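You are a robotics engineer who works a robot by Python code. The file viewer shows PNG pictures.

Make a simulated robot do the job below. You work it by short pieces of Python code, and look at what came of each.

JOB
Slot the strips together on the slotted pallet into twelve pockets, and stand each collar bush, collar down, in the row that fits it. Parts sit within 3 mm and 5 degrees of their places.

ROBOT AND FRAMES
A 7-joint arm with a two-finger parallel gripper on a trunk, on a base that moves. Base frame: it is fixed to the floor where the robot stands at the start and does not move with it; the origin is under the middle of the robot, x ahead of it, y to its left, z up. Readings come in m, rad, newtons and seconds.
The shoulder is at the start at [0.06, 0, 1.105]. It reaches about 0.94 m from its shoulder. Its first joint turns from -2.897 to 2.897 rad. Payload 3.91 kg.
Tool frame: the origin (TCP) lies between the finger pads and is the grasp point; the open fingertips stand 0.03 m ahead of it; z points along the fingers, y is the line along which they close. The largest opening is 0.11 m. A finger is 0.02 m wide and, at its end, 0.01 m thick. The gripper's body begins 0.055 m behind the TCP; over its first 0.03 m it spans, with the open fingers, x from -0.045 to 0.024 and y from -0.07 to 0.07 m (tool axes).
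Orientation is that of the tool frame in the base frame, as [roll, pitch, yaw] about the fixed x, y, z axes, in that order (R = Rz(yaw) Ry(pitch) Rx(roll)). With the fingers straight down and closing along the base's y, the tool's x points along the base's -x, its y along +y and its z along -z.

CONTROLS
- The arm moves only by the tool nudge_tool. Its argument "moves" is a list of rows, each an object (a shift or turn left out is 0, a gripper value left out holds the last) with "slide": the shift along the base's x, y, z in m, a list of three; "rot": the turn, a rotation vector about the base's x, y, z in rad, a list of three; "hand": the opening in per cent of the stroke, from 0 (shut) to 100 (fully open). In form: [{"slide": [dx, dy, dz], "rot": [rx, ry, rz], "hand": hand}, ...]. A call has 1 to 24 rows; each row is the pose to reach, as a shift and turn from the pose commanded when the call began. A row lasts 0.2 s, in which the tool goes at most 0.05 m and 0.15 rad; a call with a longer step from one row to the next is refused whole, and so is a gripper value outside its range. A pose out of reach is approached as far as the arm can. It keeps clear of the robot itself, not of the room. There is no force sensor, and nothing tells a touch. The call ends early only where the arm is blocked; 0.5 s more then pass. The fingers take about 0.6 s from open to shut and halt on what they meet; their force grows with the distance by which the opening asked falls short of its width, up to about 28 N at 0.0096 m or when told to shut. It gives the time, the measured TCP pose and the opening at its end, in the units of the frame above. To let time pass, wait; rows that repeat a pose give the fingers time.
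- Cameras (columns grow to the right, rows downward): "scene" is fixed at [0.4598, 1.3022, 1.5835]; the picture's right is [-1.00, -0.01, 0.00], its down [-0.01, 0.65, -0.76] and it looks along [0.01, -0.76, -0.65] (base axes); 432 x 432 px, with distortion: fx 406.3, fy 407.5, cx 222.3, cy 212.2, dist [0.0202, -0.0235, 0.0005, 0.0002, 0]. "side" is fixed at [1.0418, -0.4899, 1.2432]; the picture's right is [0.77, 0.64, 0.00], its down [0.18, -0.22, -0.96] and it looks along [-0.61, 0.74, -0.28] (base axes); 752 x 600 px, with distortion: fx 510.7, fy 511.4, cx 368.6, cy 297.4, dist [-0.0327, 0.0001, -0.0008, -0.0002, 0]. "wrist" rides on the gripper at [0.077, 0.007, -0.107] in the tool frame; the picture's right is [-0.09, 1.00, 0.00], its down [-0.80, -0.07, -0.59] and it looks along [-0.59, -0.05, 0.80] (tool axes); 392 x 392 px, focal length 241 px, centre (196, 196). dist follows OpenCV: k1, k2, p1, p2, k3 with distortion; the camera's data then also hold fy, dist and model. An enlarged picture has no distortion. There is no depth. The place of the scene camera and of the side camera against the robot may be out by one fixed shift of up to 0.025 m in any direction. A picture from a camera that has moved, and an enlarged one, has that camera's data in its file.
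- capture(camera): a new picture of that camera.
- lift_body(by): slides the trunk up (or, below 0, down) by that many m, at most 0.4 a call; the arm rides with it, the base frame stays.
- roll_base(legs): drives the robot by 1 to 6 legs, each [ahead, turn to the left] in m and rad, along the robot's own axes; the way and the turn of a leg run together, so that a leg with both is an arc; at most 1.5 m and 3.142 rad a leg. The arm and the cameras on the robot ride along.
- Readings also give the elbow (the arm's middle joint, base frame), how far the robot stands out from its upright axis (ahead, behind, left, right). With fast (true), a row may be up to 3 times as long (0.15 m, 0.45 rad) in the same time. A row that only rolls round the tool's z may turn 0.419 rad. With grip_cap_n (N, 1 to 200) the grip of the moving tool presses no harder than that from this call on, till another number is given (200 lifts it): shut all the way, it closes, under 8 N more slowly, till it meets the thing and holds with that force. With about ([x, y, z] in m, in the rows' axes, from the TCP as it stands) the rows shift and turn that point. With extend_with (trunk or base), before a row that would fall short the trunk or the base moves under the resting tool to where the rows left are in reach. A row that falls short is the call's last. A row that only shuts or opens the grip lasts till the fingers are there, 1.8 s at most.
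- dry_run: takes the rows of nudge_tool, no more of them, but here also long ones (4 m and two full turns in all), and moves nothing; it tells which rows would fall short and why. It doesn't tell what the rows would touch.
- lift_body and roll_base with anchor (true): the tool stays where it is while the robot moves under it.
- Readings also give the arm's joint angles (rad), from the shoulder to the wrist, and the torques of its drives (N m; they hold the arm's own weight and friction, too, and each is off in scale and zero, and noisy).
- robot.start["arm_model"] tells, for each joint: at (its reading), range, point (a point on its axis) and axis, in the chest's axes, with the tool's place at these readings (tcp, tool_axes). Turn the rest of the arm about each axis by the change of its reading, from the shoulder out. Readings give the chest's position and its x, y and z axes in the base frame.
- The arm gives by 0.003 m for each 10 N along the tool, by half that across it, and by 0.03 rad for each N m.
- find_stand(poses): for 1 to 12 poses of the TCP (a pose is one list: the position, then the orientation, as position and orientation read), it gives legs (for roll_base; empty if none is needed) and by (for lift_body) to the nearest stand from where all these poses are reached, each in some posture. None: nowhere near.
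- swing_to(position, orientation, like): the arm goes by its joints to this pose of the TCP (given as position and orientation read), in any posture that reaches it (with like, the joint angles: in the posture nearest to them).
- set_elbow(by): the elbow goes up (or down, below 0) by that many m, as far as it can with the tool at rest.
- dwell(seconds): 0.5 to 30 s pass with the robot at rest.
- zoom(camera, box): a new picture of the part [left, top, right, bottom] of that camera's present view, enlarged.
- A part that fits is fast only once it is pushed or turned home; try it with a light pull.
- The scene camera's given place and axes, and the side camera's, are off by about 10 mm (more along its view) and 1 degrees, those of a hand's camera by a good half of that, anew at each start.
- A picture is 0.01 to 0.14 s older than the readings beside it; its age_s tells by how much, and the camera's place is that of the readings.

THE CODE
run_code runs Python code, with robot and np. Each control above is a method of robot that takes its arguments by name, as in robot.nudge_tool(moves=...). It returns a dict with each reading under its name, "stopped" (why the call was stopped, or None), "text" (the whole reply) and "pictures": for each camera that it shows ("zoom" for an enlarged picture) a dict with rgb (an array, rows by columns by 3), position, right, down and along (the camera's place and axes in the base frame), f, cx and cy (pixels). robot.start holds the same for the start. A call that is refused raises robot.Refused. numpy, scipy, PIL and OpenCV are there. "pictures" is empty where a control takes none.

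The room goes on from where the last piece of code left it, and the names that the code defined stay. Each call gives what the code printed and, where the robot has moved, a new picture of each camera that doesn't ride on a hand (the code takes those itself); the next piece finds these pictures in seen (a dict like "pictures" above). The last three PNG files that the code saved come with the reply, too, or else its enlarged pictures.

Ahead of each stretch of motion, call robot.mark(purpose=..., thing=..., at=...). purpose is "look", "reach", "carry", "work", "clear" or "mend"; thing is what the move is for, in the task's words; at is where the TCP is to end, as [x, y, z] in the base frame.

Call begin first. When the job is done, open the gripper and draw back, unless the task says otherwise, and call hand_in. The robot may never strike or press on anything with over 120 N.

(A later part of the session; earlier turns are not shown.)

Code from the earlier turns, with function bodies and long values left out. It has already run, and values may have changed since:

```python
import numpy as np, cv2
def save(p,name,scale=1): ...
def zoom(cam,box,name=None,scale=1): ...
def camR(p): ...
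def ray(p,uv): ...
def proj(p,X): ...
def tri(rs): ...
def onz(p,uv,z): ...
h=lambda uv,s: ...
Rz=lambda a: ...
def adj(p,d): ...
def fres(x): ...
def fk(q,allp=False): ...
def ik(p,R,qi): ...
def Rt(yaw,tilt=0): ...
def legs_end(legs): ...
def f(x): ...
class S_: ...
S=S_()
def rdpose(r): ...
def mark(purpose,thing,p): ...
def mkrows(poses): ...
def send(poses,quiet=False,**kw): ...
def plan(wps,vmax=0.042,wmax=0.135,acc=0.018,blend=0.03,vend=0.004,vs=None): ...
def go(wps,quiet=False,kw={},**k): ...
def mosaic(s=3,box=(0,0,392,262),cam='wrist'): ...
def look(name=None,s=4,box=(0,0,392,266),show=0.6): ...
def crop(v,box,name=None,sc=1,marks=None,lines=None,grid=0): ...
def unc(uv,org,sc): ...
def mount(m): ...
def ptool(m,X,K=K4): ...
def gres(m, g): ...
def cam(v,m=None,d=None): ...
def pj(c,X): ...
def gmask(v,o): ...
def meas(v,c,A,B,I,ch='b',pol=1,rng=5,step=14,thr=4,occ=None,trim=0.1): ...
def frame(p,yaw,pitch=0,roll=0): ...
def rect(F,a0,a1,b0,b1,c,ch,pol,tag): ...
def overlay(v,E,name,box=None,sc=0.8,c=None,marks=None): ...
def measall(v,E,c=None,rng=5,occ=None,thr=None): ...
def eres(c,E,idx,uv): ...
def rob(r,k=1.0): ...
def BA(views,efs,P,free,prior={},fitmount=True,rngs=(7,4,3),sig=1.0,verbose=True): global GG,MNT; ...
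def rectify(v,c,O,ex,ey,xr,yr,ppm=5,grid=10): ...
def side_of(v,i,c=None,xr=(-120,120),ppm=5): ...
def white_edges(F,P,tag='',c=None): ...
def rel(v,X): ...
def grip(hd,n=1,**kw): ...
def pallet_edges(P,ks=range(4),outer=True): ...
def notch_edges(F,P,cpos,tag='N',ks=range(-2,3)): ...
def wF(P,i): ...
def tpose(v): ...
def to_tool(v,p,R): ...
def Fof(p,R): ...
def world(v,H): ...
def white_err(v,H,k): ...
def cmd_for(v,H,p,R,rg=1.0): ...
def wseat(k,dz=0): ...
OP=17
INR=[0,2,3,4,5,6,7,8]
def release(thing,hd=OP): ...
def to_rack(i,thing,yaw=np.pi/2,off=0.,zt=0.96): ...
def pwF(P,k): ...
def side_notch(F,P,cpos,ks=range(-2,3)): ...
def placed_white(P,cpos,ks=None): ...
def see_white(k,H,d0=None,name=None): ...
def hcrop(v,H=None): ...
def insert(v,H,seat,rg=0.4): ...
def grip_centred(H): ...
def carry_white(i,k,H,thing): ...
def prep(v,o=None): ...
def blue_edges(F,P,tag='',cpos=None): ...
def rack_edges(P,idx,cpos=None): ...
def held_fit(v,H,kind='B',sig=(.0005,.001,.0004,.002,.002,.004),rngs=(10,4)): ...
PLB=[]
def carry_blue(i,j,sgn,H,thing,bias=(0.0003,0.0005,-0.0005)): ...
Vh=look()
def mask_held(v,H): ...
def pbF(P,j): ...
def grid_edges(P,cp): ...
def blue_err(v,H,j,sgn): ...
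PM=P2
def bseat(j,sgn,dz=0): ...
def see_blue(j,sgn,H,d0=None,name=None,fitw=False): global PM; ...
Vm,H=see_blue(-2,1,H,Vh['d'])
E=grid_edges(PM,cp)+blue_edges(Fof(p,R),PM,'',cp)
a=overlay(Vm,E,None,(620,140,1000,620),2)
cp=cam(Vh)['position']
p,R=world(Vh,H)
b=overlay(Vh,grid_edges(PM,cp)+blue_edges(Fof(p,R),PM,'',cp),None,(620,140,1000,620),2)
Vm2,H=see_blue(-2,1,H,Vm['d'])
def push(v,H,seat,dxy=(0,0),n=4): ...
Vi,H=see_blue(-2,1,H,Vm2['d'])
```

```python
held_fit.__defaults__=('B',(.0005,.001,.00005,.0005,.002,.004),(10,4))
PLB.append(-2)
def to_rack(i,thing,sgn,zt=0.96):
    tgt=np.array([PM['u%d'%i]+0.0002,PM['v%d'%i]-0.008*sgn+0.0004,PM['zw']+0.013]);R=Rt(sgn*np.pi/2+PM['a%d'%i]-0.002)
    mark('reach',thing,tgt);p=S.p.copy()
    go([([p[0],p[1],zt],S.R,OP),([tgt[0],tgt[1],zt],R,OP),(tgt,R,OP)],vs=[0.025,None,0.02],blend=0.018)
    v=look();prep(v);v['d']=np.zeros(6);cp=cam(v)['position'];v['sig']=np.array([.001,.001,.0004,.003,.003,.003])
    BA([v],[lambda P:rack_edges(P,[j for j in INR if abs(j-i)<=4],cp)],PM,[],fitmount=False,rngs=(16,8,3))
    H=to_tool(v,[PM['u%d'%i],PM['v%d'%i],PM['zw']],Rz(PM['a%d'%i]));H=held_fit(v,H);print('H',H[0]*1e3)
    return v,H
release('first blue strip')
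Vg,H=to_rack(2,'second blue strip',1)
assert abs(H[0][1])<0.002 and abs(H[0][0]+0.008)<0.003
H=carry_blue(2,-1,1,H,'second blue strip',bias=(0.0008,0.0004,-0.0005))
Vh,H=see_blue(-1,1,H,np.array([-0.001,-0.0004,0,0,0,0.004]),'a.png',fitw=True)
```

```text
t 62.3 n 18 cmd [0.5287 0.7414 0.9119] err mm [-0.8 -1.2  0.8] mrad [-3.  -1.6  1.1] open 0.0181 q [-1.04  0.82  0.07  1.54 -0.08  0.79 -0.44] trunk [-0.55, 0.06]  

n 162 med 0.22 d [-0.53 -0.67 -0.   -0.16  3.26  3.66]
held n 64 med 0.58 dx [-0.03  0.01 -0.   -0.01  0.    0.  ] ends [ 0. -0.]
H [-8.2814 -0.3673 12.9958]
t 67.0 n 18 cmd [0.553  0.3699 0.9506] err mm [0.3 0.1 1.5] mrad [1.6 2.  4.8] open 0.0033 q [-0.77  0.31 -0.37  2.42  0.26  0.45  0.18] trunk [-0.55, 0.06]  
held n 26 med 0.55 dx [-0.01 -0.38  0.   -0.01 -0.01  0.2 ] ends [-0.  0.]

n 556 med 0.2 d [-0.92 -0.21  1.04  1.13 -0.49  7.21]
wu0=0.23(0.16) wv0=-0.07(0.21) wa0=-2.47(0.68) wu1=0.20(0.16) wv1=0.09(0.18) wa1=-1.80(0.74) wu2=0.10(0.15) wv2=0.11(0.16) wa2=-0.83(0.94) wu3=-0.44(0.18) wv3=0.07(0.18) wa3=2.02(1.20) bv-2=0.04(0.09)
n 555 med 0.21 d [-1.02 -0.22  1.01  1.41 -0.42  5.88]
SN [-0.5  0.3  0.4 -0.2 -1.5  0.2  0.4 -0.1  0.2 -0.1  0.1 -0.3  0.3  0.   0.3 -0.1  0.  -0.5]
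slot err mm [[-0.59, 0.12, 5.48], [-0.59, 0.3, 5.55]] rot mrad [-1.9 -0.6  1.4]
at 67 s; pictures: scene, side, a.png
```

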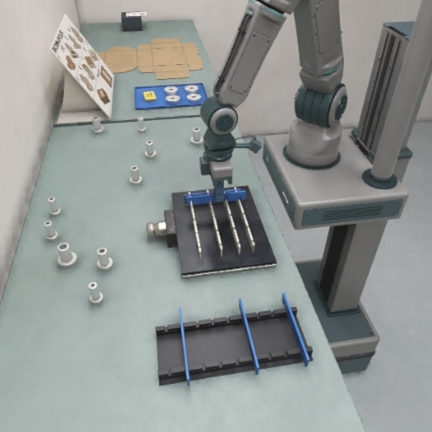

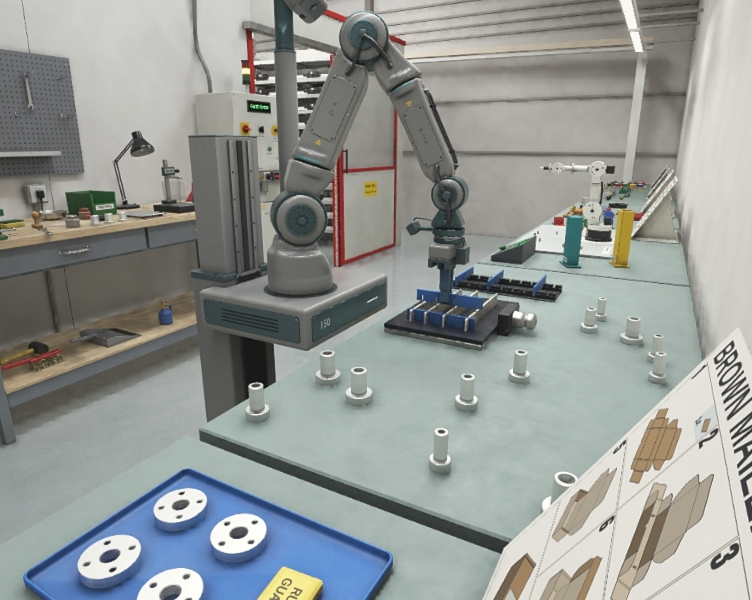

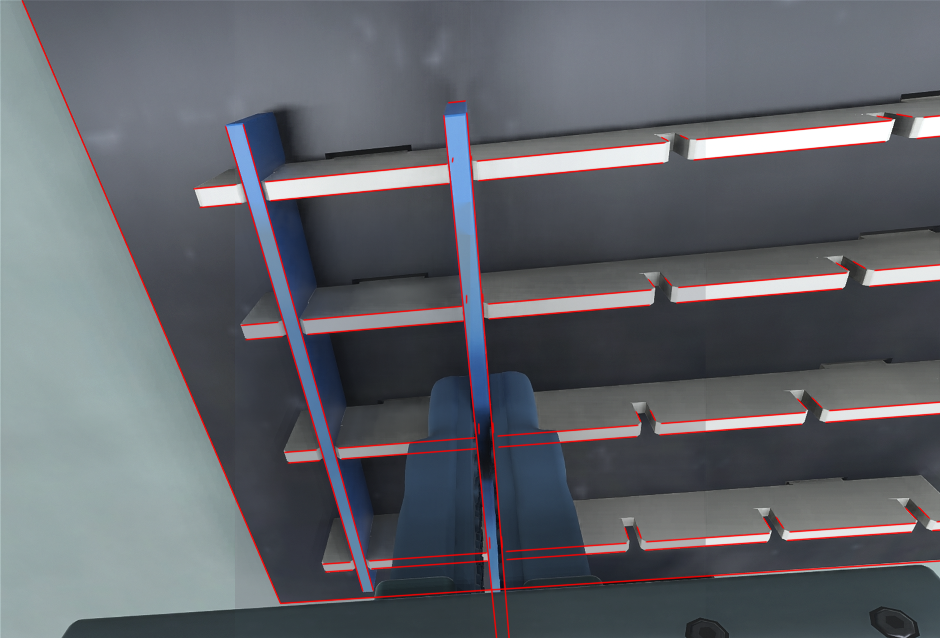

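```python
def blue_in(Vh,H,j,sgn,dexp=(-0.0007,-0.0003)):
    e=blue_err(Vh,H,j,sgn).mean(0)
    dxy=-e[:2]-0.6*(np.array(dexp)-Vh['d'][:2]);print('dxy',dxy*1e3)
    p,R=cmd_for(Vh,H,*bseat(j,sgn,0.0155),rg=0.3);z0=S.p[2];xy=S.p[:2]+dxy
    send([(np.r_[xy,z0+(p[2]-z0)*f],R,0) for f in (0.2,0.6,1)])
    Vm,H=see_blue(j,sgn,H,Vh['d'])
    e=blue_err(Vm,H,j,sgn)
    if np.abs(e[:,:2]).max()>0.0012: print('NOT PUSHED');return Vm,H,False
    push(Vm,H,bseat(j,sgn,-0.0004),-0.6*e.mean(0)[:2])
    Vi,H=see_blue(j,sgn,H,Vm['d']);return Vi,H,True
Vi,H,ok=blue_in(Vh,H,-1,1)
Zs=zoom('side',[400,272,485,340],'b.png',1)
```

```text
slot err mm [[-0.59, 0.12, 5.48], [-0.59, 0.3, 5.55]] rot mrad [-1.9 -0.6  1.4]
dxy [ 0.3963 -0.1642]
t 67.9 n 3 cmd [0.5534 0.3698 0.9346] err mm [ 0.3  0.5 -0.1] mrad [1.  0.8 3.2] open 0.0033 q [-0.74  0.35 -0.33  2.42  0.3   0.4   0.14] trunk [-0.55, 0.06]  
held n 26 med 0.62 dx [ 0.03  0.01  0.   -0.02 -0.02 -0.32] ends [-0.  0.]

n 527 med 0.17 d [-0.84  0.05  0.91  1.08 -1.64  5.8 ]
SN [-0.8  0.4  0.4 -1.4 -1.8  0.2  0.2 -0.  -0.2  0.2  0.3  0.1 -0.1  0.   0.3 -0.1]
slot err mm [[0.03, 0.25, -10.69], [0.03, 0.33, -10.49]] rot mrad [-1.6 -1.6  0.6]
slot err mm [[0.03, 0.25, -10.69], [0.03, 0.33, -10.49]] rot mrad [-1.6 -1.6  0.6]
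t 69.1 n 4 cmd [0.5533 0.3696 0.9188] err mm [ 0.2 -0.   1.9] mrad [1.  0.8 5.2] open 0.0033 q [-0.7   0.4  -0.3   2.43  0.34  0.35  0.1 ] trunk [-0.55, 0.06]  
held n 26 med 0.37 dx [ 0.03  0.    0.   -0.01 -0.01 -0.48] ends [ 0.1 -0.1]

n 484 med 0.17 d [-0.72  0.24  1.14  0.29 -1.03  6.19]
SN [-0.6  0.6  0.4  0.1 -0.  -0.  -0.4  0.5  0.5  0.2  0.2  0.  -0. ]
slot err mm [[0.11, 0.22, -26.23], [0.11, 0.28, -26.11]] rot mrad [-2.4 -1.   0.5]
at 69 s; pictures: scene, side, b.png
```

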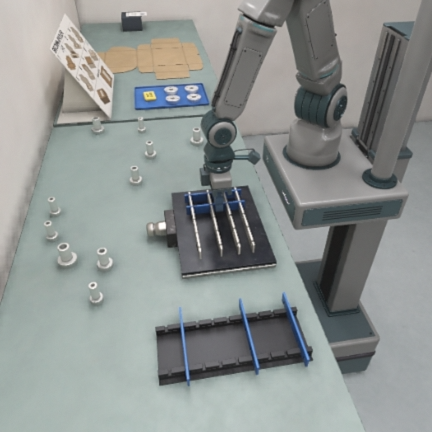

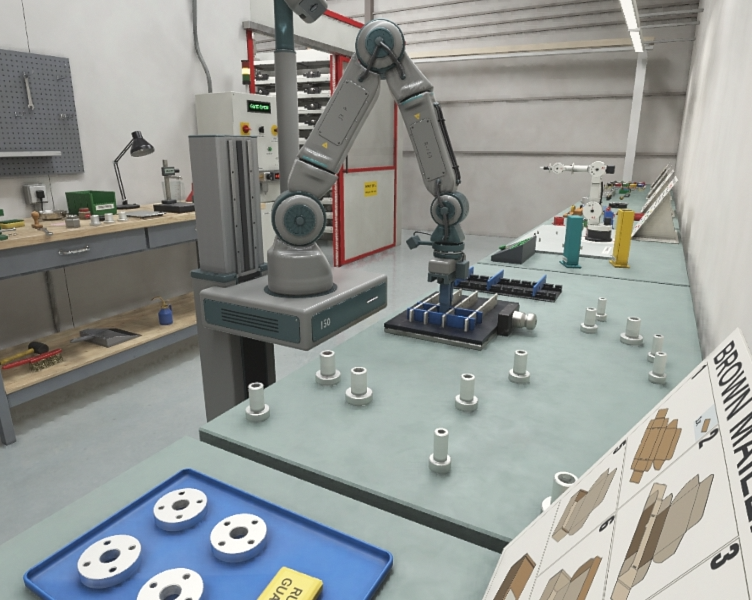

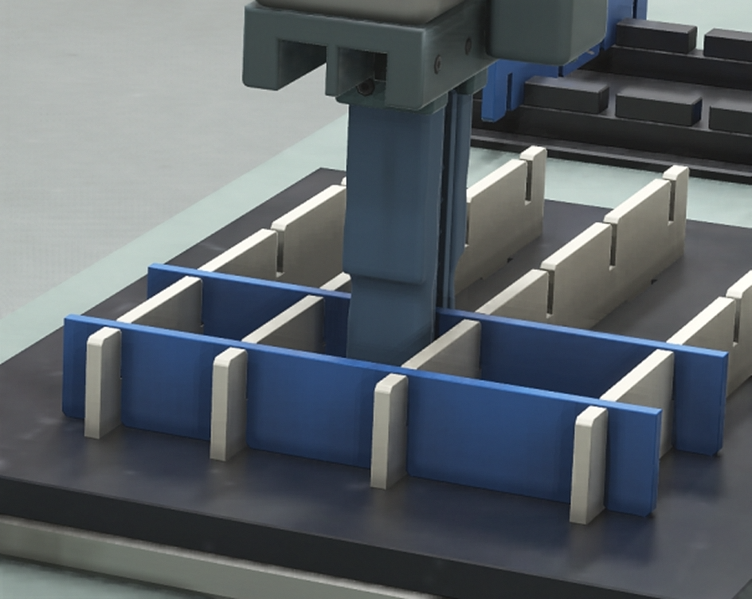

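```python
PLB.append(-1)
release('second blue strip')
Vg,H=to_rack(7,'third blue strip',-1)
E=rack_edges(PM,INR,cam(Vg)['position']);p,R=world(Vg,H)
_=overlay(Vg,E+blue_edges(Fof(p,R),PM,'',cam(Vg)['position']),'a.png',sc=0.6)
```

```text
t 73.5 n 17 cmd [0.6832 0.7574 0.9119] err mm [ 1. -2.  0.] mrad [1.  1.6 1.4] open 0.0181 q [-1.16  1.14 -0.61  1.01  0.61  1.14  2.16] trunk [-0.55, 0.06]  

n 91 med 0.35 d [-0.8  -0.28 -0.12 -0.93 -1.16  7.69]
held n 64 med 0.41 dx [-0.02 -0.   -0.    0.    0.   -0.76] ends [ 0. -0.]
H [-8.1148  0.4806 12.8926]
at 73 s; pictures: scene, side, a.png
```

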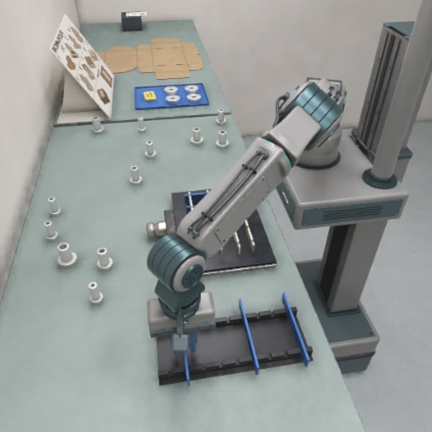

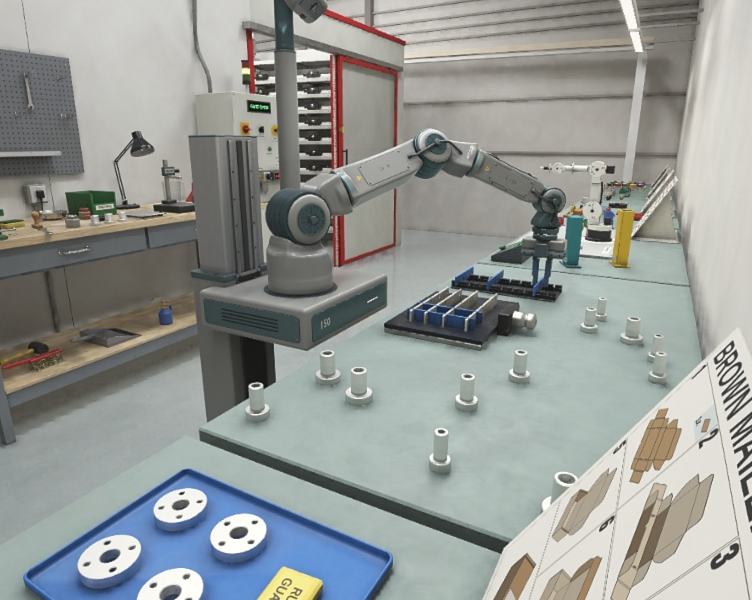

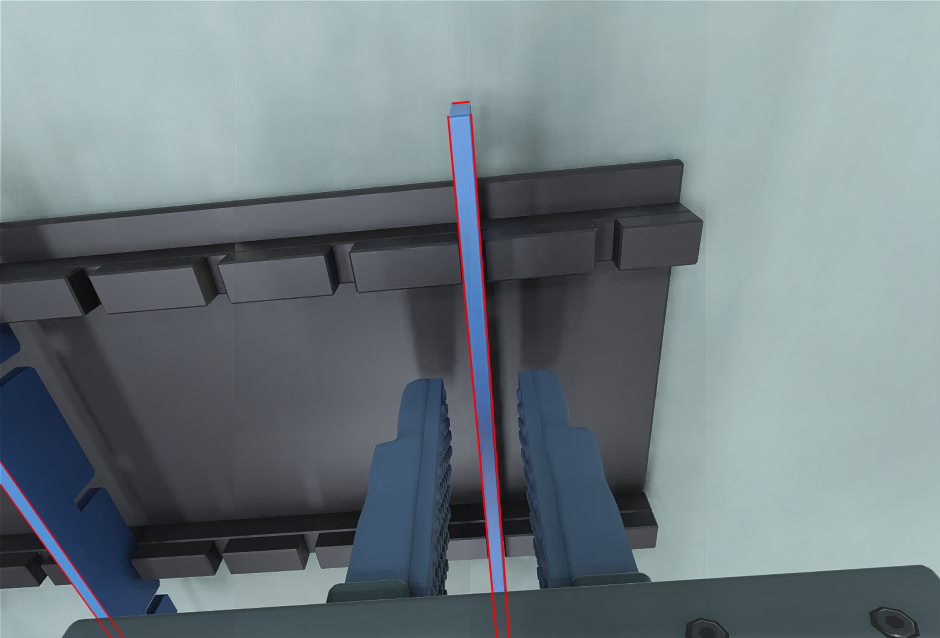

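```python
H=carry_blue(7,0,-1,H,'third blue strip',bias=(0.0008,0.0002,-0.0005))
Vh,H=see_blue(0,-1,H,np.array([-0.001,-0.0002,0,0,0,0.004]),'a.png',fitw=True)
Zs=zoom('side',[405,268,490,336],'b.png',1)
```

```text
t 78.0 n 18 cmd [0.5532 0.4196 0.9505] err mm [-1.2 -1.8 -0.4] mrad [-6.6  3.   1.8] open 0.0033 q [-0.91  0.36 -0.38  2.34  0.27  0.48  0.3 ] trunk [-0.55, 0.06]  
held n 26 med 0.57 dx [-0.03  0.01  0.    0.01  0.01  3.37] ends [-0.  0.]

n 703 med 0.23 d [-1.04 -0.16 -0.68 -4.51 -0.07  4.17]
wu0=0.17(0.16) wv0=-0.10(0.21) wa0=-2.85(0.66) wu1=0.18(0.15) wv1=0.03(0.18) wa1=-2.52(0.69) wu2=0.08(0.15) wv2=0.05(0.17) wa2=-1.61(0.84) wu3=-0.33(0.18) wv3=0.05(0.18) wa3=2.03(1.10) bv-2=-0.27(0.09) bv-1=-0.01(0.12)
n 705 med 0.14 d [-1.1  -0.13 -0.46 -5.08  0.86  3.45]
SN [-0.7  0.2  0.4 -0.2 -1.6  0.1  0.4 -0.1  0.1 -0.2  0.2 -0.1  0.1 -0.1  0.2 -0.1]
slot err mm [[-0.38, 0.05, 4.15], [-0.38, -0.28, 3.92]] rot mrad [-6.3  1.8 -2.6]
at 78 s; pictures: scene, side, a.png, b.png
```

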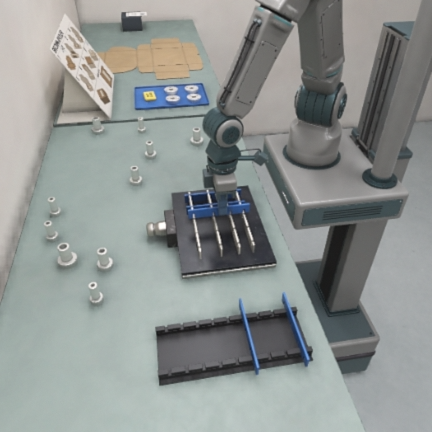

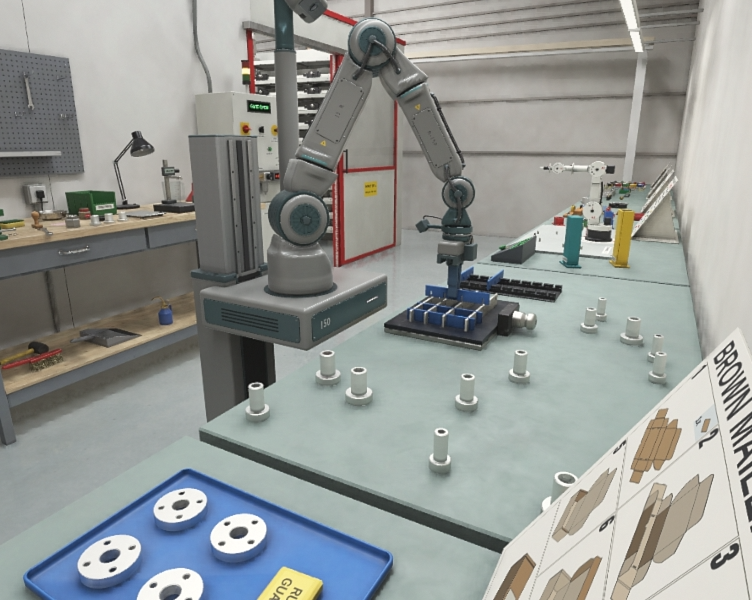

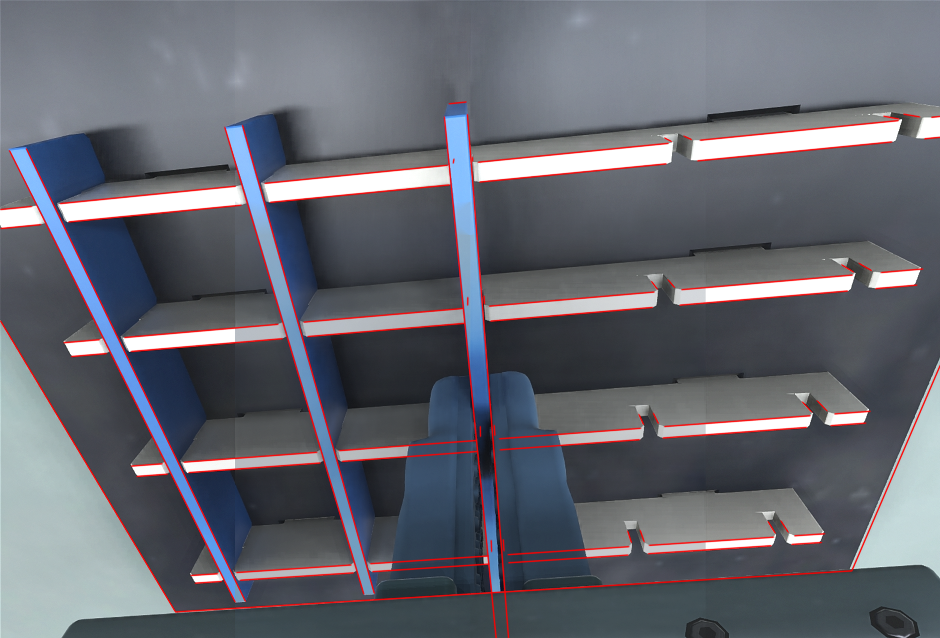

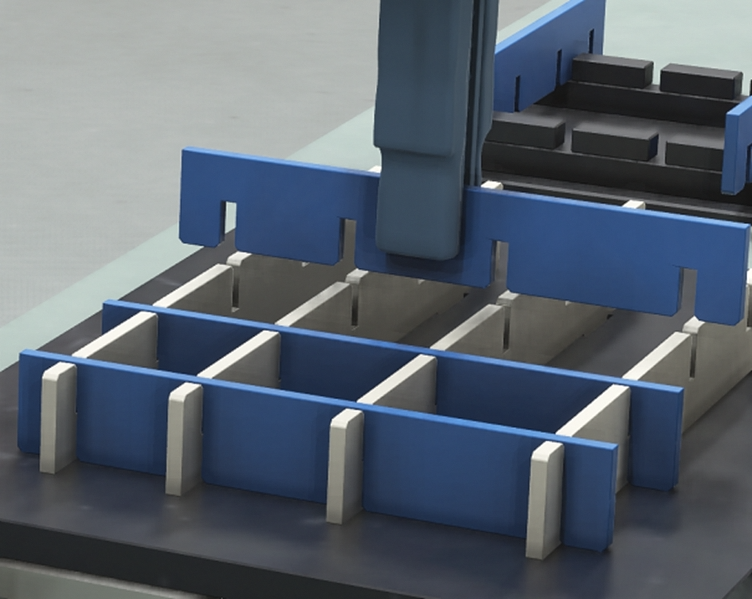

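```python
Vi,H,ok=blue_in(Vh,H,0,-1,dexp=(-0.0008,0.))
Zs=zoom('side',[405,268,490,336],'b.png',1)
```

```text
slot err mm [[-0.38, 0.05, 4.15], [-0.38, -0.28, 3.92]] rot mrad [-6.3  1.8 -2.6]
dxy [0.1946 0.0349]
t 79.0 n 3 cmd [0.5534 0.4196 0.9359] err mm [ 0.8 -0.9 -0.8] mrad [2.7 0.5 0. ] open 0.0033 q [-0.87  0.39 -0.34  2.35  0.31  0.44  0.26] trunk [-0.55, 0.06]  
held n 26 med 0.48 dx [ 0.01 -0.01  0.    0.02  0.01  0.96] ends [-0.1  0.1]

n 670 med 0.15 d [-1.14 -0.24  0.58  2.27 -1.94  2.51]
SN [-0.9  0.2  0.4  0.4 -1.9 -0.   0.3 -0.1 -0.1  0.2  0.1  0.3  0.  -0.3  0.  -0.3]
slot err mm [[-0.08, 0.29, -9.53], [-0.08, 0.06, -9.34]] rot mrad [ 3.  -1.5 -1.8]
slot err mm [[-0.08, 0.29, -9.53], [-0.08, 0.06, -9.34]] rot mrad [ 3.  -1.5 -1.8]
t 80.2 n 4 cmd [0.5534 0.4195 0.919 ] err mm [ 0.3 -0.5  0.8] mrad [2.7 0.5 0. ] open 0.0033 q [-0.84  0.44 -0.3   2.35  0.35  0.39  0.23] trunk [-0.55, 0.06]  
held n 26 med 0.25 dx [ 0.01 -0.01  0.    0.01  0.01  0.59] ends [-0.  0.]

n 617 med 0.12 d [-0.99 -0.21  1.42  2.45  0.9   2.35]
SN [-0.4  0.9  0.7  0.5  0.9  0.9  0.4 -0.  -0.1  0.2  0.2 -0.  -0. ]
slot err mm [[0.01, 0.21, -25.5], [0.01, 0.04, -25.67]] rot mrad [ 3.1  1.4 -1.4]
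at 80 s; pictures: scene, side, b.png
```

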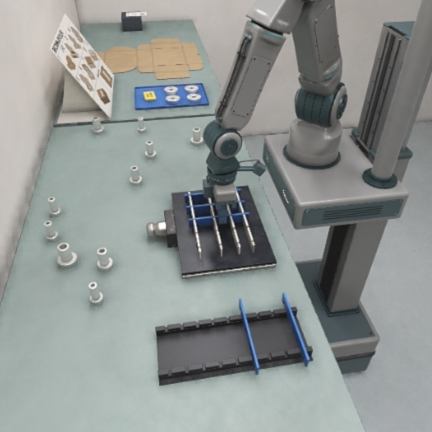

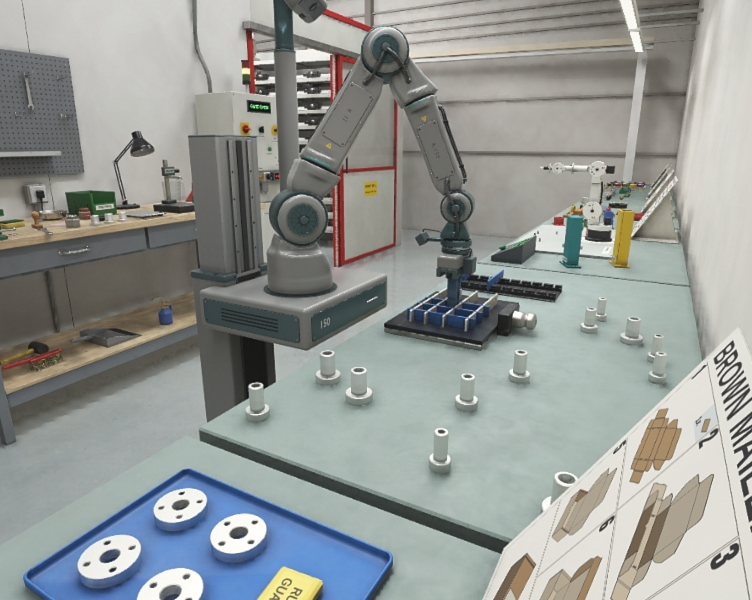

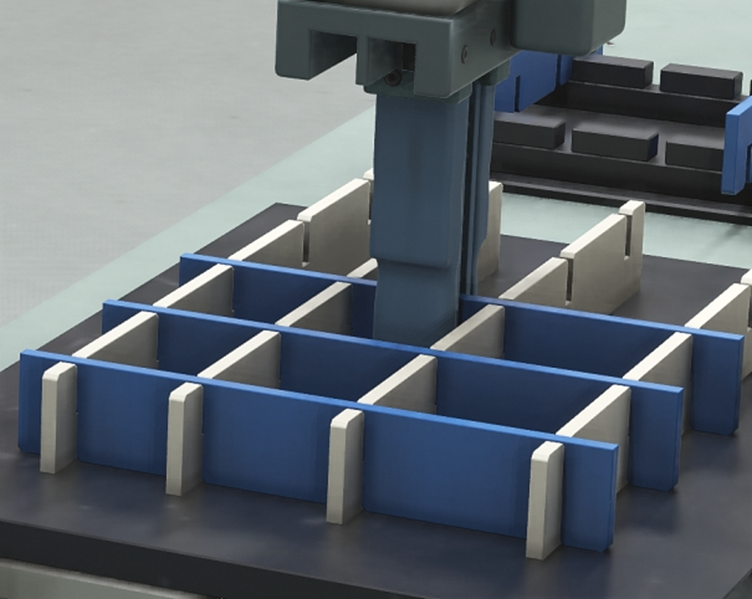

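```python
PLB.append(0)
release('third blue strip')
Vg,H=to_rack(3,'fourth blue strip',-1)
assert abs(H[0][1])<0.002 and abs(H[0][0]+0.008)<0.003
H=carry_blue(3,1,-1,H,'fourth blue strip',bias=(0.0011,0.0002,-0.0005))
Vh,H=see_blue(1,-1,H,np.array([-0.001,-0.0002,0,0,0,0.004]),'a.png',fitw=True)
Zs=zoom('side',[410,265,500,336],'b.png',1)
```

```text
t 84.9 n 18 cmd [0.5596 0.7574 0.9119] err mm [ 0.9  0.  -0.1] mrad [-2.   0.6  2. ] open 0.0182 q [-1.44  0.99 -0.65  1.4   0.66  0.97  2.19] trunk [-0.55, 0.06]  

n 114 med 0.69 d [-0.63  0.32 -0.31 -1.79 -0.83  3.07]
held n 64 med 0.7 dx [-0.06 -0.02  0.    0.01  0.   -1.29] ends [-0.  0.]
H [-8.7137  0.3388 12.7102]
t 89.4 n 18 cmd [0.5529 0.4694 0.9503] err mm [ 0.6 -4.  -0.4] mrad [-1.6 -2.   1.8] open 0.0034 q [-1.    0.4  -0.37  2.26  0.29  0.52  0.4 ] trunk [-0.55, 0.06]  
held n 26 med 0.68 dx [-0.05 -0.3   0.    0.02  0.01 -0.78] ends [-0.1  0.1]

n 677 med 0.18 d [-0.37 -1.28  0.09  0.59 -1.83  2.77]
wu0=-0.12(0.15) wv0=0.12(0.27) wa0=-1.35(0.43) wu1=0.03(0.15) wv1=0.31(0.22) wa1=-1.29(0.55) wu2=0.12(0.15) wv2=0.22(0.28) wa2=-1.02(0.79) wu3=0.08(0.16) wv3=0.20(0.28) wa3=0.81(1.13) bv-2=-0.50(0.12) bv-1=-0.16(0.14) bv0=0.08(0.15)
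n 678 med 0.16 d [-0.89 -1.08  0.7   1.48 -3.47  4.26]
SN [1.3 1.9 0.8 2.2 2.7 2.5 2.6 2.4]
slot err mm [[0.6, -0.94, 5.13], [0.6, -1.18, 5.34]] rot mrad [ 0.6 -1.7 -1.9]
at 89 s; pictures: scene, side, a.png, b.png
```

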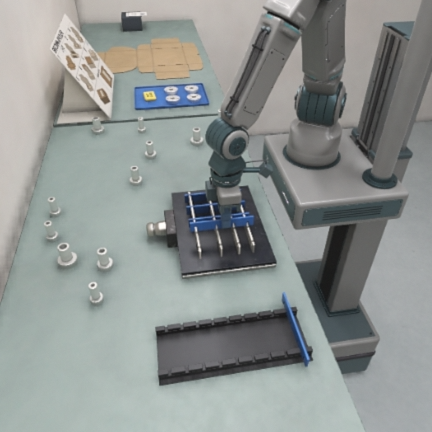

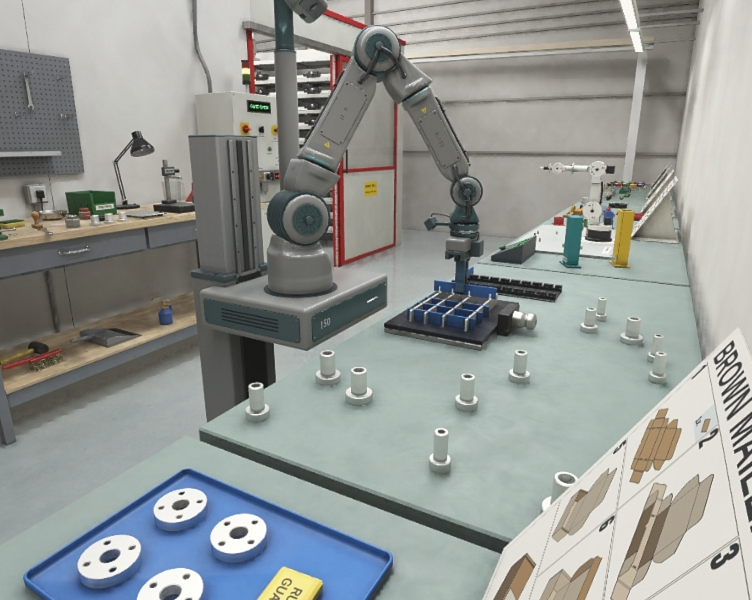

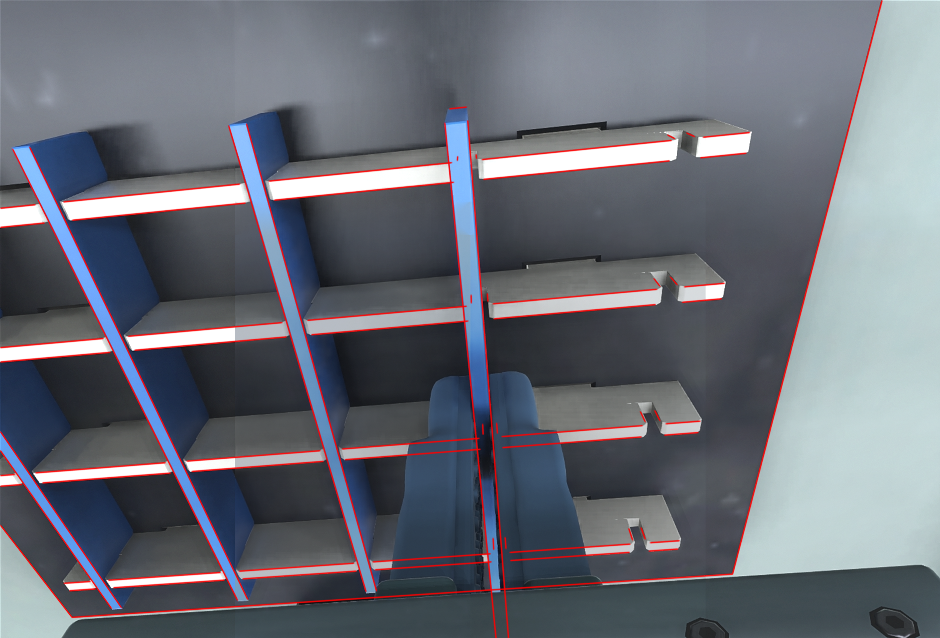

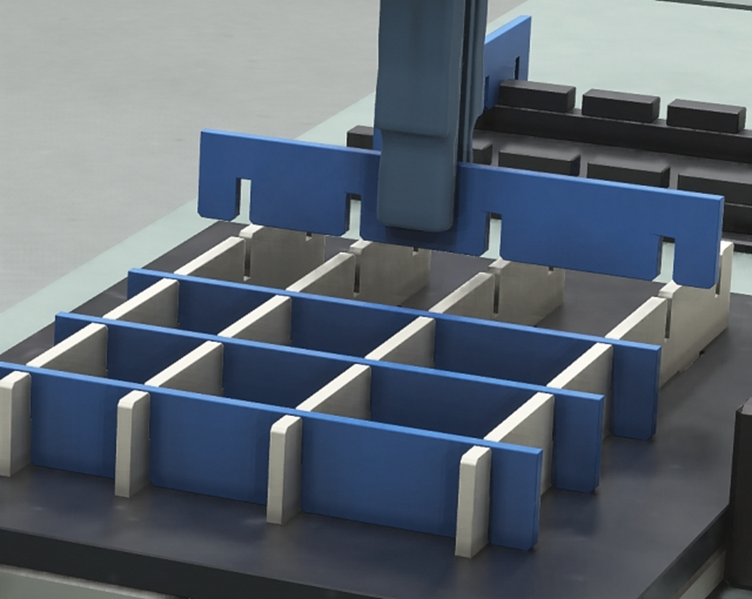

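```python
for k,(a,b,c) in enumerate(zip((.17,.18,.08,-.33),(-.1,.03,.05,.05),(-2.8,-2.5,-1.6,2.0))): PM['wu%d'%k]=a*1e-3;PM['wv%d'%k]=b*1e-3;PM['wa%d'%k]=c*1e-3
PM['bv-2']=-.00027;PM['bv-1']=0;PM['bv0']=0.0001
def grid_edges(P,cp):
    E=[]
    for k in range(4):
        F=pwF(P,k);E+=white_edges(F,P,'pw')+side_notch(F,P,cp,[j for j in range(-2,3) if j not in PLB])*3
    for j in PLB: E+=blue_edges(pbF(P,j),P,'pb')
    return E
cp=cam(Vh)['position'];m0=Vh['mask'];Vh['mask']=mask_held(Vh,H)
fr=[k+str(i) for i in range(4) for k in('wu','wv','wa')]+['bv%d'%j for j in PLB];pri={k:(PM[k],.00015 if k[1]!='a' else .002) for k in fr}
PM=BA([Vh],[lambda P:grid_edges(P,cp)],PM,fr,pri,fitmount=False,rngs=(8,5,3));Vh['mask']=m0
E=grid_edges(PM,cp);i,u=BA.Ms[0];r=eres(cam(Vh),E,i,u);print('SN',np.round(r[[E[j][5]=='SN' for j in i]],1))
blue_err(Vh,H,1,-1)
_=overlay(Vh,E+pallet_edges(PM,[]),'a.png',(650,130,1450,600),sc=1.5)
```

```text
wu0=0.21(0.09) wv0=-0.07(0.12) wa0=-1.88(0.62) wu1=0.19(0.08) wv1=0.01(0.11) wa1=-1.52(0.69) wu2=0.03(0.08) wv2=0.07(0.10) wa2=-0.89(0.91) wu3=-0.33(0.10) wv3=0.05(0.11) wa3=1.26(1.27) bv-2=-0.19(0.12) bv-1=-0.02(0.09) bv0=0.02(0.09)
n 651 med 0.17 d [-0.35 -1.35 -0.13  0.06 -2.11  3.5 ]
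SN [-0.2  0.5 -0.2  0.5 -0.2  0.5 -0.9  0.5 -0.9  0.5 -0.9  0.5  0.2 -0.1  0.2 -0.1  0.2 -0.1  0.2 -0.2  0.2 -0.2  0.2 -0.2]
slot err mm [[1.09, -1.03, 4.37], [1.09, -1.37, 4.41]] rot mrad [-0.8 -0.3 -2.6]
at 89 s; pictures: a.png
```

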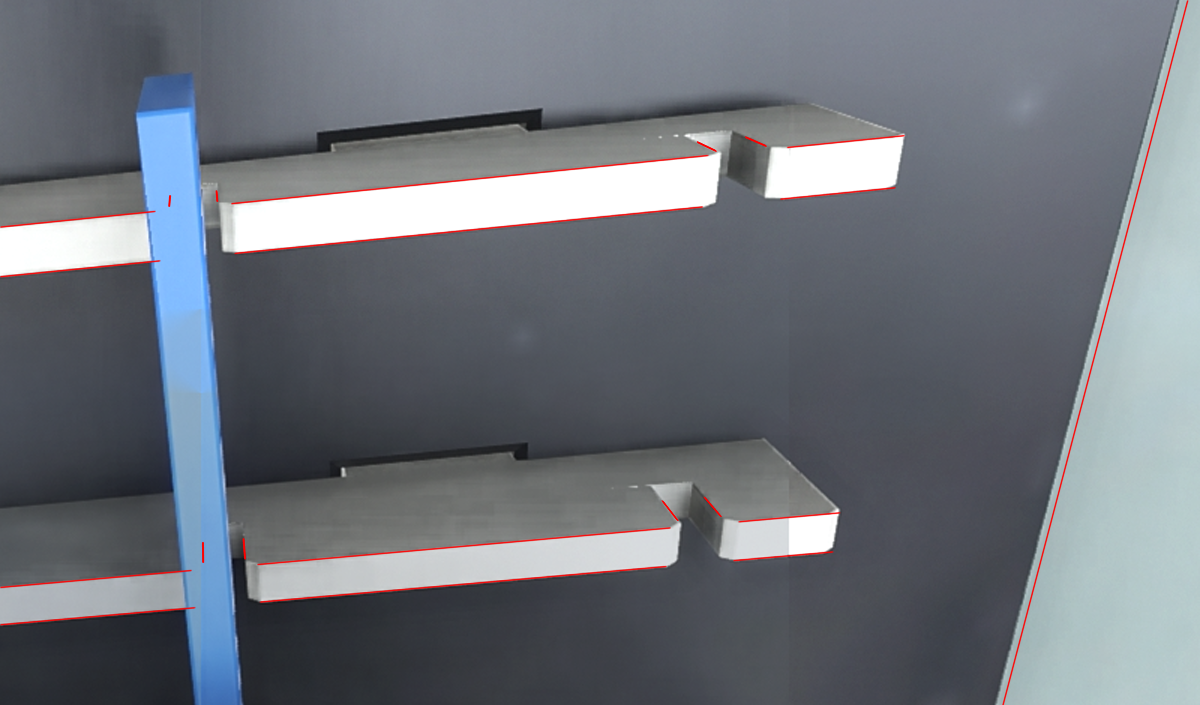

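```python
Vi,H,ok=blue_in(Vh,H,1,-1,dexp=(-0.0008,-0.0006))
Zs=zoom('side',[410,265,500,336],'b.png',1)
```

```text
slot err mm [[1.09, -1.03, 4.37], [1.09, -1.37, 4.41]] rot mrad [-0.8 -0.3 -2.6]
dxy [-0.8179  0.7509]
t 90.4 n 3 cmd [0.5521 0.4702 0.9354] err mm [-0.5 -1.3 -0.5] mrad [-0.6 -2.1 -1. ] open 0.0034 q [-0.98  0.44 -0.35  2.26  0.31  0.48  0.39] trunk [-0.55, 0.06]  
held n 26 med 0.49 dx [ 0.03 -0.    0.    0.02  0.02  1.15] ends [ 0. -0.]

n 560 med 0.14 d [-0.87 -0.82 -0.25 -0.26 -1.56  1.65]
SN [-0.2  0.4 -0.2  0.4 -0.2  0.4 -1.4  0.4 -1.4  0.4 -1.4  0.4 -0.1 -0.2 -0.1 -0.2 -0.1 -0.2 -0.5 -0.5 -0.5]
slot err mm [[-0.28, 0.26, -10.6], [-0.28, -0.06, -10.64]] rot mrad [-0.9  0.4 -2.5]
slot err mm [[-0.28, 0.26, -10.6], [-0.28, -0.06, -10.64]] rot mrad [-0.9  0.4 -2.5]
t 91.6 n 4 cmd [0.5523 0.4701 0.9196] err mm [ 0.1 -0.7  1. ] mrad [-0.6 -3.1  1. ] open 0.0034 q [-0.96  0.48 -0.32  2.26  0.34  0.44  0.36] trunk [-0.55, 0.06]  
held n 26 med 0.32 dx [-0.01 -0.    0.    0.01  0.02  1.11] ends [ 0.1 -0.1]

n 521 med 0.14 d [-0.9  -0.51  0.17  1.27 -1.52  2.97]
SN [-0.   1.  -0.   1.  -0.   1.   1.3  1.1  1.3  1.1  1.3  1.1  0.5  0.4  0.5  0.4  0.5  0.4]
slot err mm [[-0.13, 0.41, -25.95], [-0.13, 0.4, -26.0]] rot mrad [ 0.6  0.4 -0.1]
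at 92 s; pictures: scene, side, b.png
```

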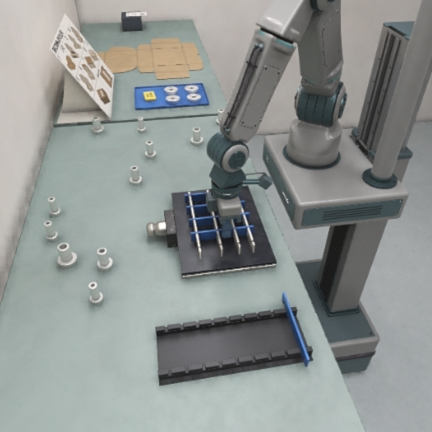

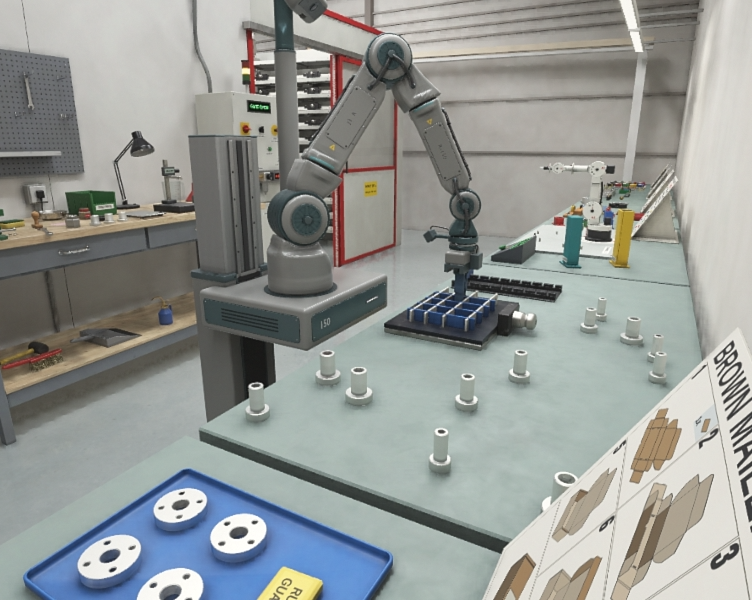

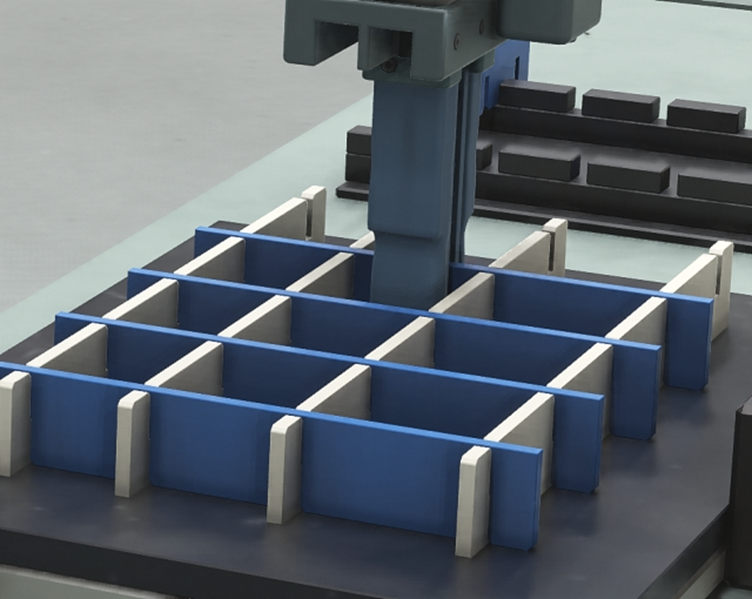

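```python
PLB.append(1);PM['bv1']=0.0002
print(robot.dry_run(moves=mkrows([(np.r_[S.p[:2],0.96],S.R,17),(np.array([0.4668,0.757,0.96]),Rt(-np.pi/2),17),(np.array([0.4668,0.757,0.912]),Rt(-np.pi/2),17)]))['text'])
release('fourth blue strip')
Vg,H=to_rack(0,'fifth blue strip',-1)
assert abs(H[0][1])<0.002 and abs(H[0][0]+0.008)<0.003
H=carry_blue(0,2,-1,H,'fifth blue strip',bias=(0.0007,0.0005,-0.0005))
Vh,H=see_blue(2,-1,H,np.array([-0.0008,-0.0005,0,0,0,0.003]),'a.png')
Zs=zoom('side',[415,262,505,333],'b.png',1)
```

```text
every row is in reach
t 95.9 n 17 cmd [0.4668 0.7574 0.9119] err mm [-0.5  0.8  0.5] mrad [-6.   2.6  2. ] open 0.0181 q [-1.63  0.91 -0.66  1.59  0.67  0.89  2.28] trunk [-0.55, 0.06]  

n 63 med 0.42 d [ 0.35  0.51  0.07  0.17 -0.02  3.56]
held n 63 med 0.44 dx [ 0.01 -0.01 -0.    0.   -0.01  0.09] ends [ 0. -0.]
H [-8.9248 -0.5491 13.066 ]
t 100.7 n 18 cmd [0.5523 0.5196 0.9507] err mm [ 0.3 -0.1 -1. ] mrad [-6.6 -1.  -1.2] open 0.0031 q [-1.12  0.47 -0.4   2.14  0.32  0.59  0.49] trunk [-0.55, 0.06]  
held n 26 med 0.67 dx [-0.04 -0.54  0.    0.01  0.01 -0.74] ends [-0.1  0.1]

n 533 med 0.2 d [-0.08  0.23  0.17 -3.31 -2.69  1.22]
SN []
slot err mm [[1.27, 0.82, 4.52], [1.27, 0.32, 4.88]] rot mrad [-3.3 -2.8 -4. ]
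at 101 s; pictures: scene, side, a.png, b.png
```

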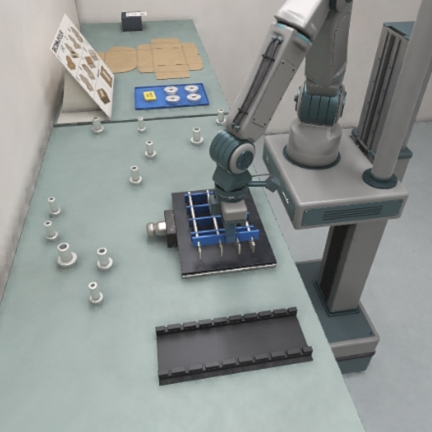

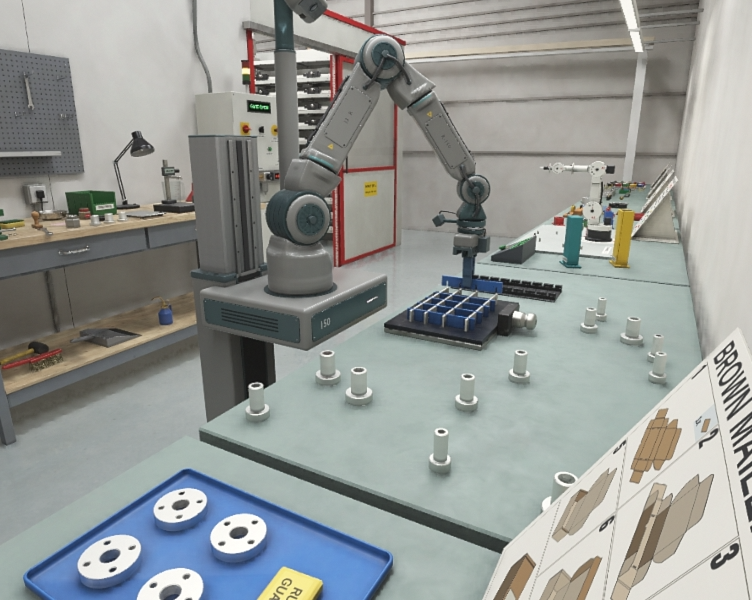

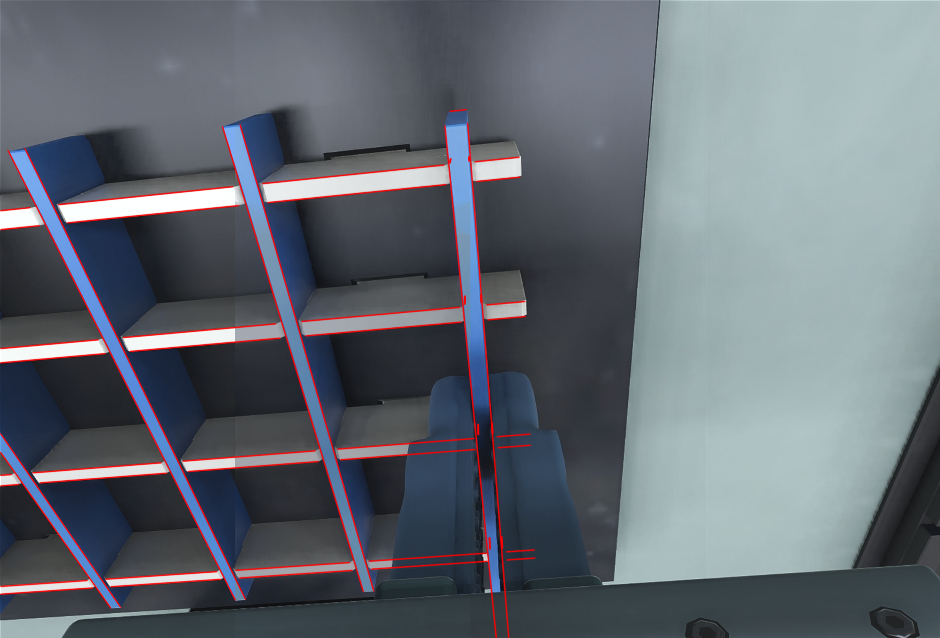

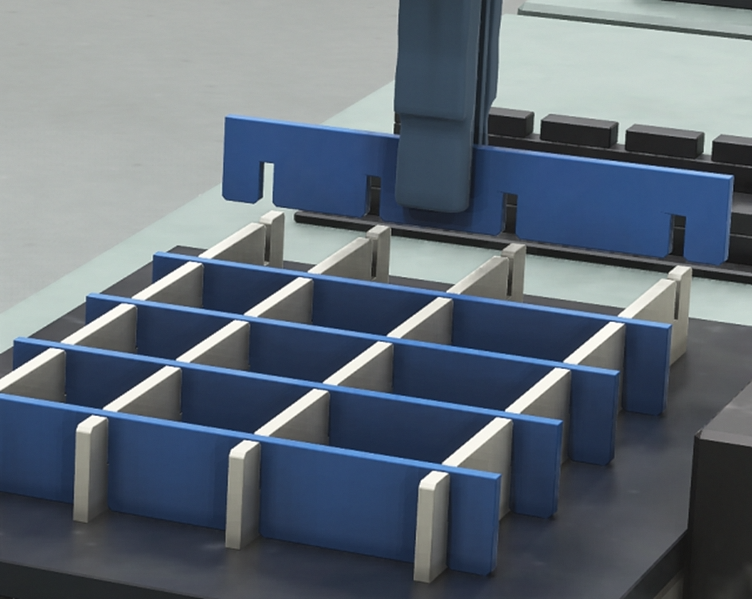

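```python
Vi,H,ok=blue_in(Vh,H,2,-1,dexp=(-0.0008,-0.0003))
Zs=zoom('side',[400,262,505,345],'b.png',1.2)
```

```text
slot err mm [[1.27, 0.82, 4.52], [1.27, 0.32, 4.88]] rot mrad [-3.3 -2.8 -4. ]
dxy [-0.8373 -0.2514]
t 101.8 n 3 cmd [0.5515 0.5194 0.9355] err mm [-0.5 -0.1  0.5] mrad [-5.6 -1.8 -4.4] open 0.0031 q [-1.1   0.5  -0.38  2.15  0.34  0.55  0.47] trunk [-0.55, 0.06]  
held n 26 med 0.59 dx [0.03 0.   0.   0.02 0.02 0.65] ends [-0.  0.]

n 429 med 0.17 d [-0.92  0.05  0.88 -4.01  2.17 -2.19]
SN []
slot err mm [[-0.64, 0.51, -9.65], [-0.64, -0.2, -10.01]] rot mrad [-3.1  2.9 -5.6]
slot err mm [[-0.64, 0.51, -9.65], [-0.64, -0.2, -10.01]] rot mrad [-3.1  2.9 -5.6]
t 102.8 n 4 cmd [0.5519 0.5193 0.9189] err mm [ 1.4 -1.9  0.1] mrad [ 3.6 -0.9 -2.4] open 0.0031 q [-1.06  0.53 -0.34  2.16  0.37  0.5   0.44] trunk [-0.55, 0.06]  
held n 26 med 0.43 dx [-0.03 -0.    0.    0.01  0.01  0.29] ends [ 0. -0.]

n 381 med 0.16 d [-0.56  0.15  0.89  4.17  0.19  0.08]
SN []
slot err mm [[0.19, 0.66, -26.31], [0.19, 0.28, -26.43]] rot mrad [ 5.1  0.9 -3. ]
at 103 s; pictures: scene, side, b.png
```

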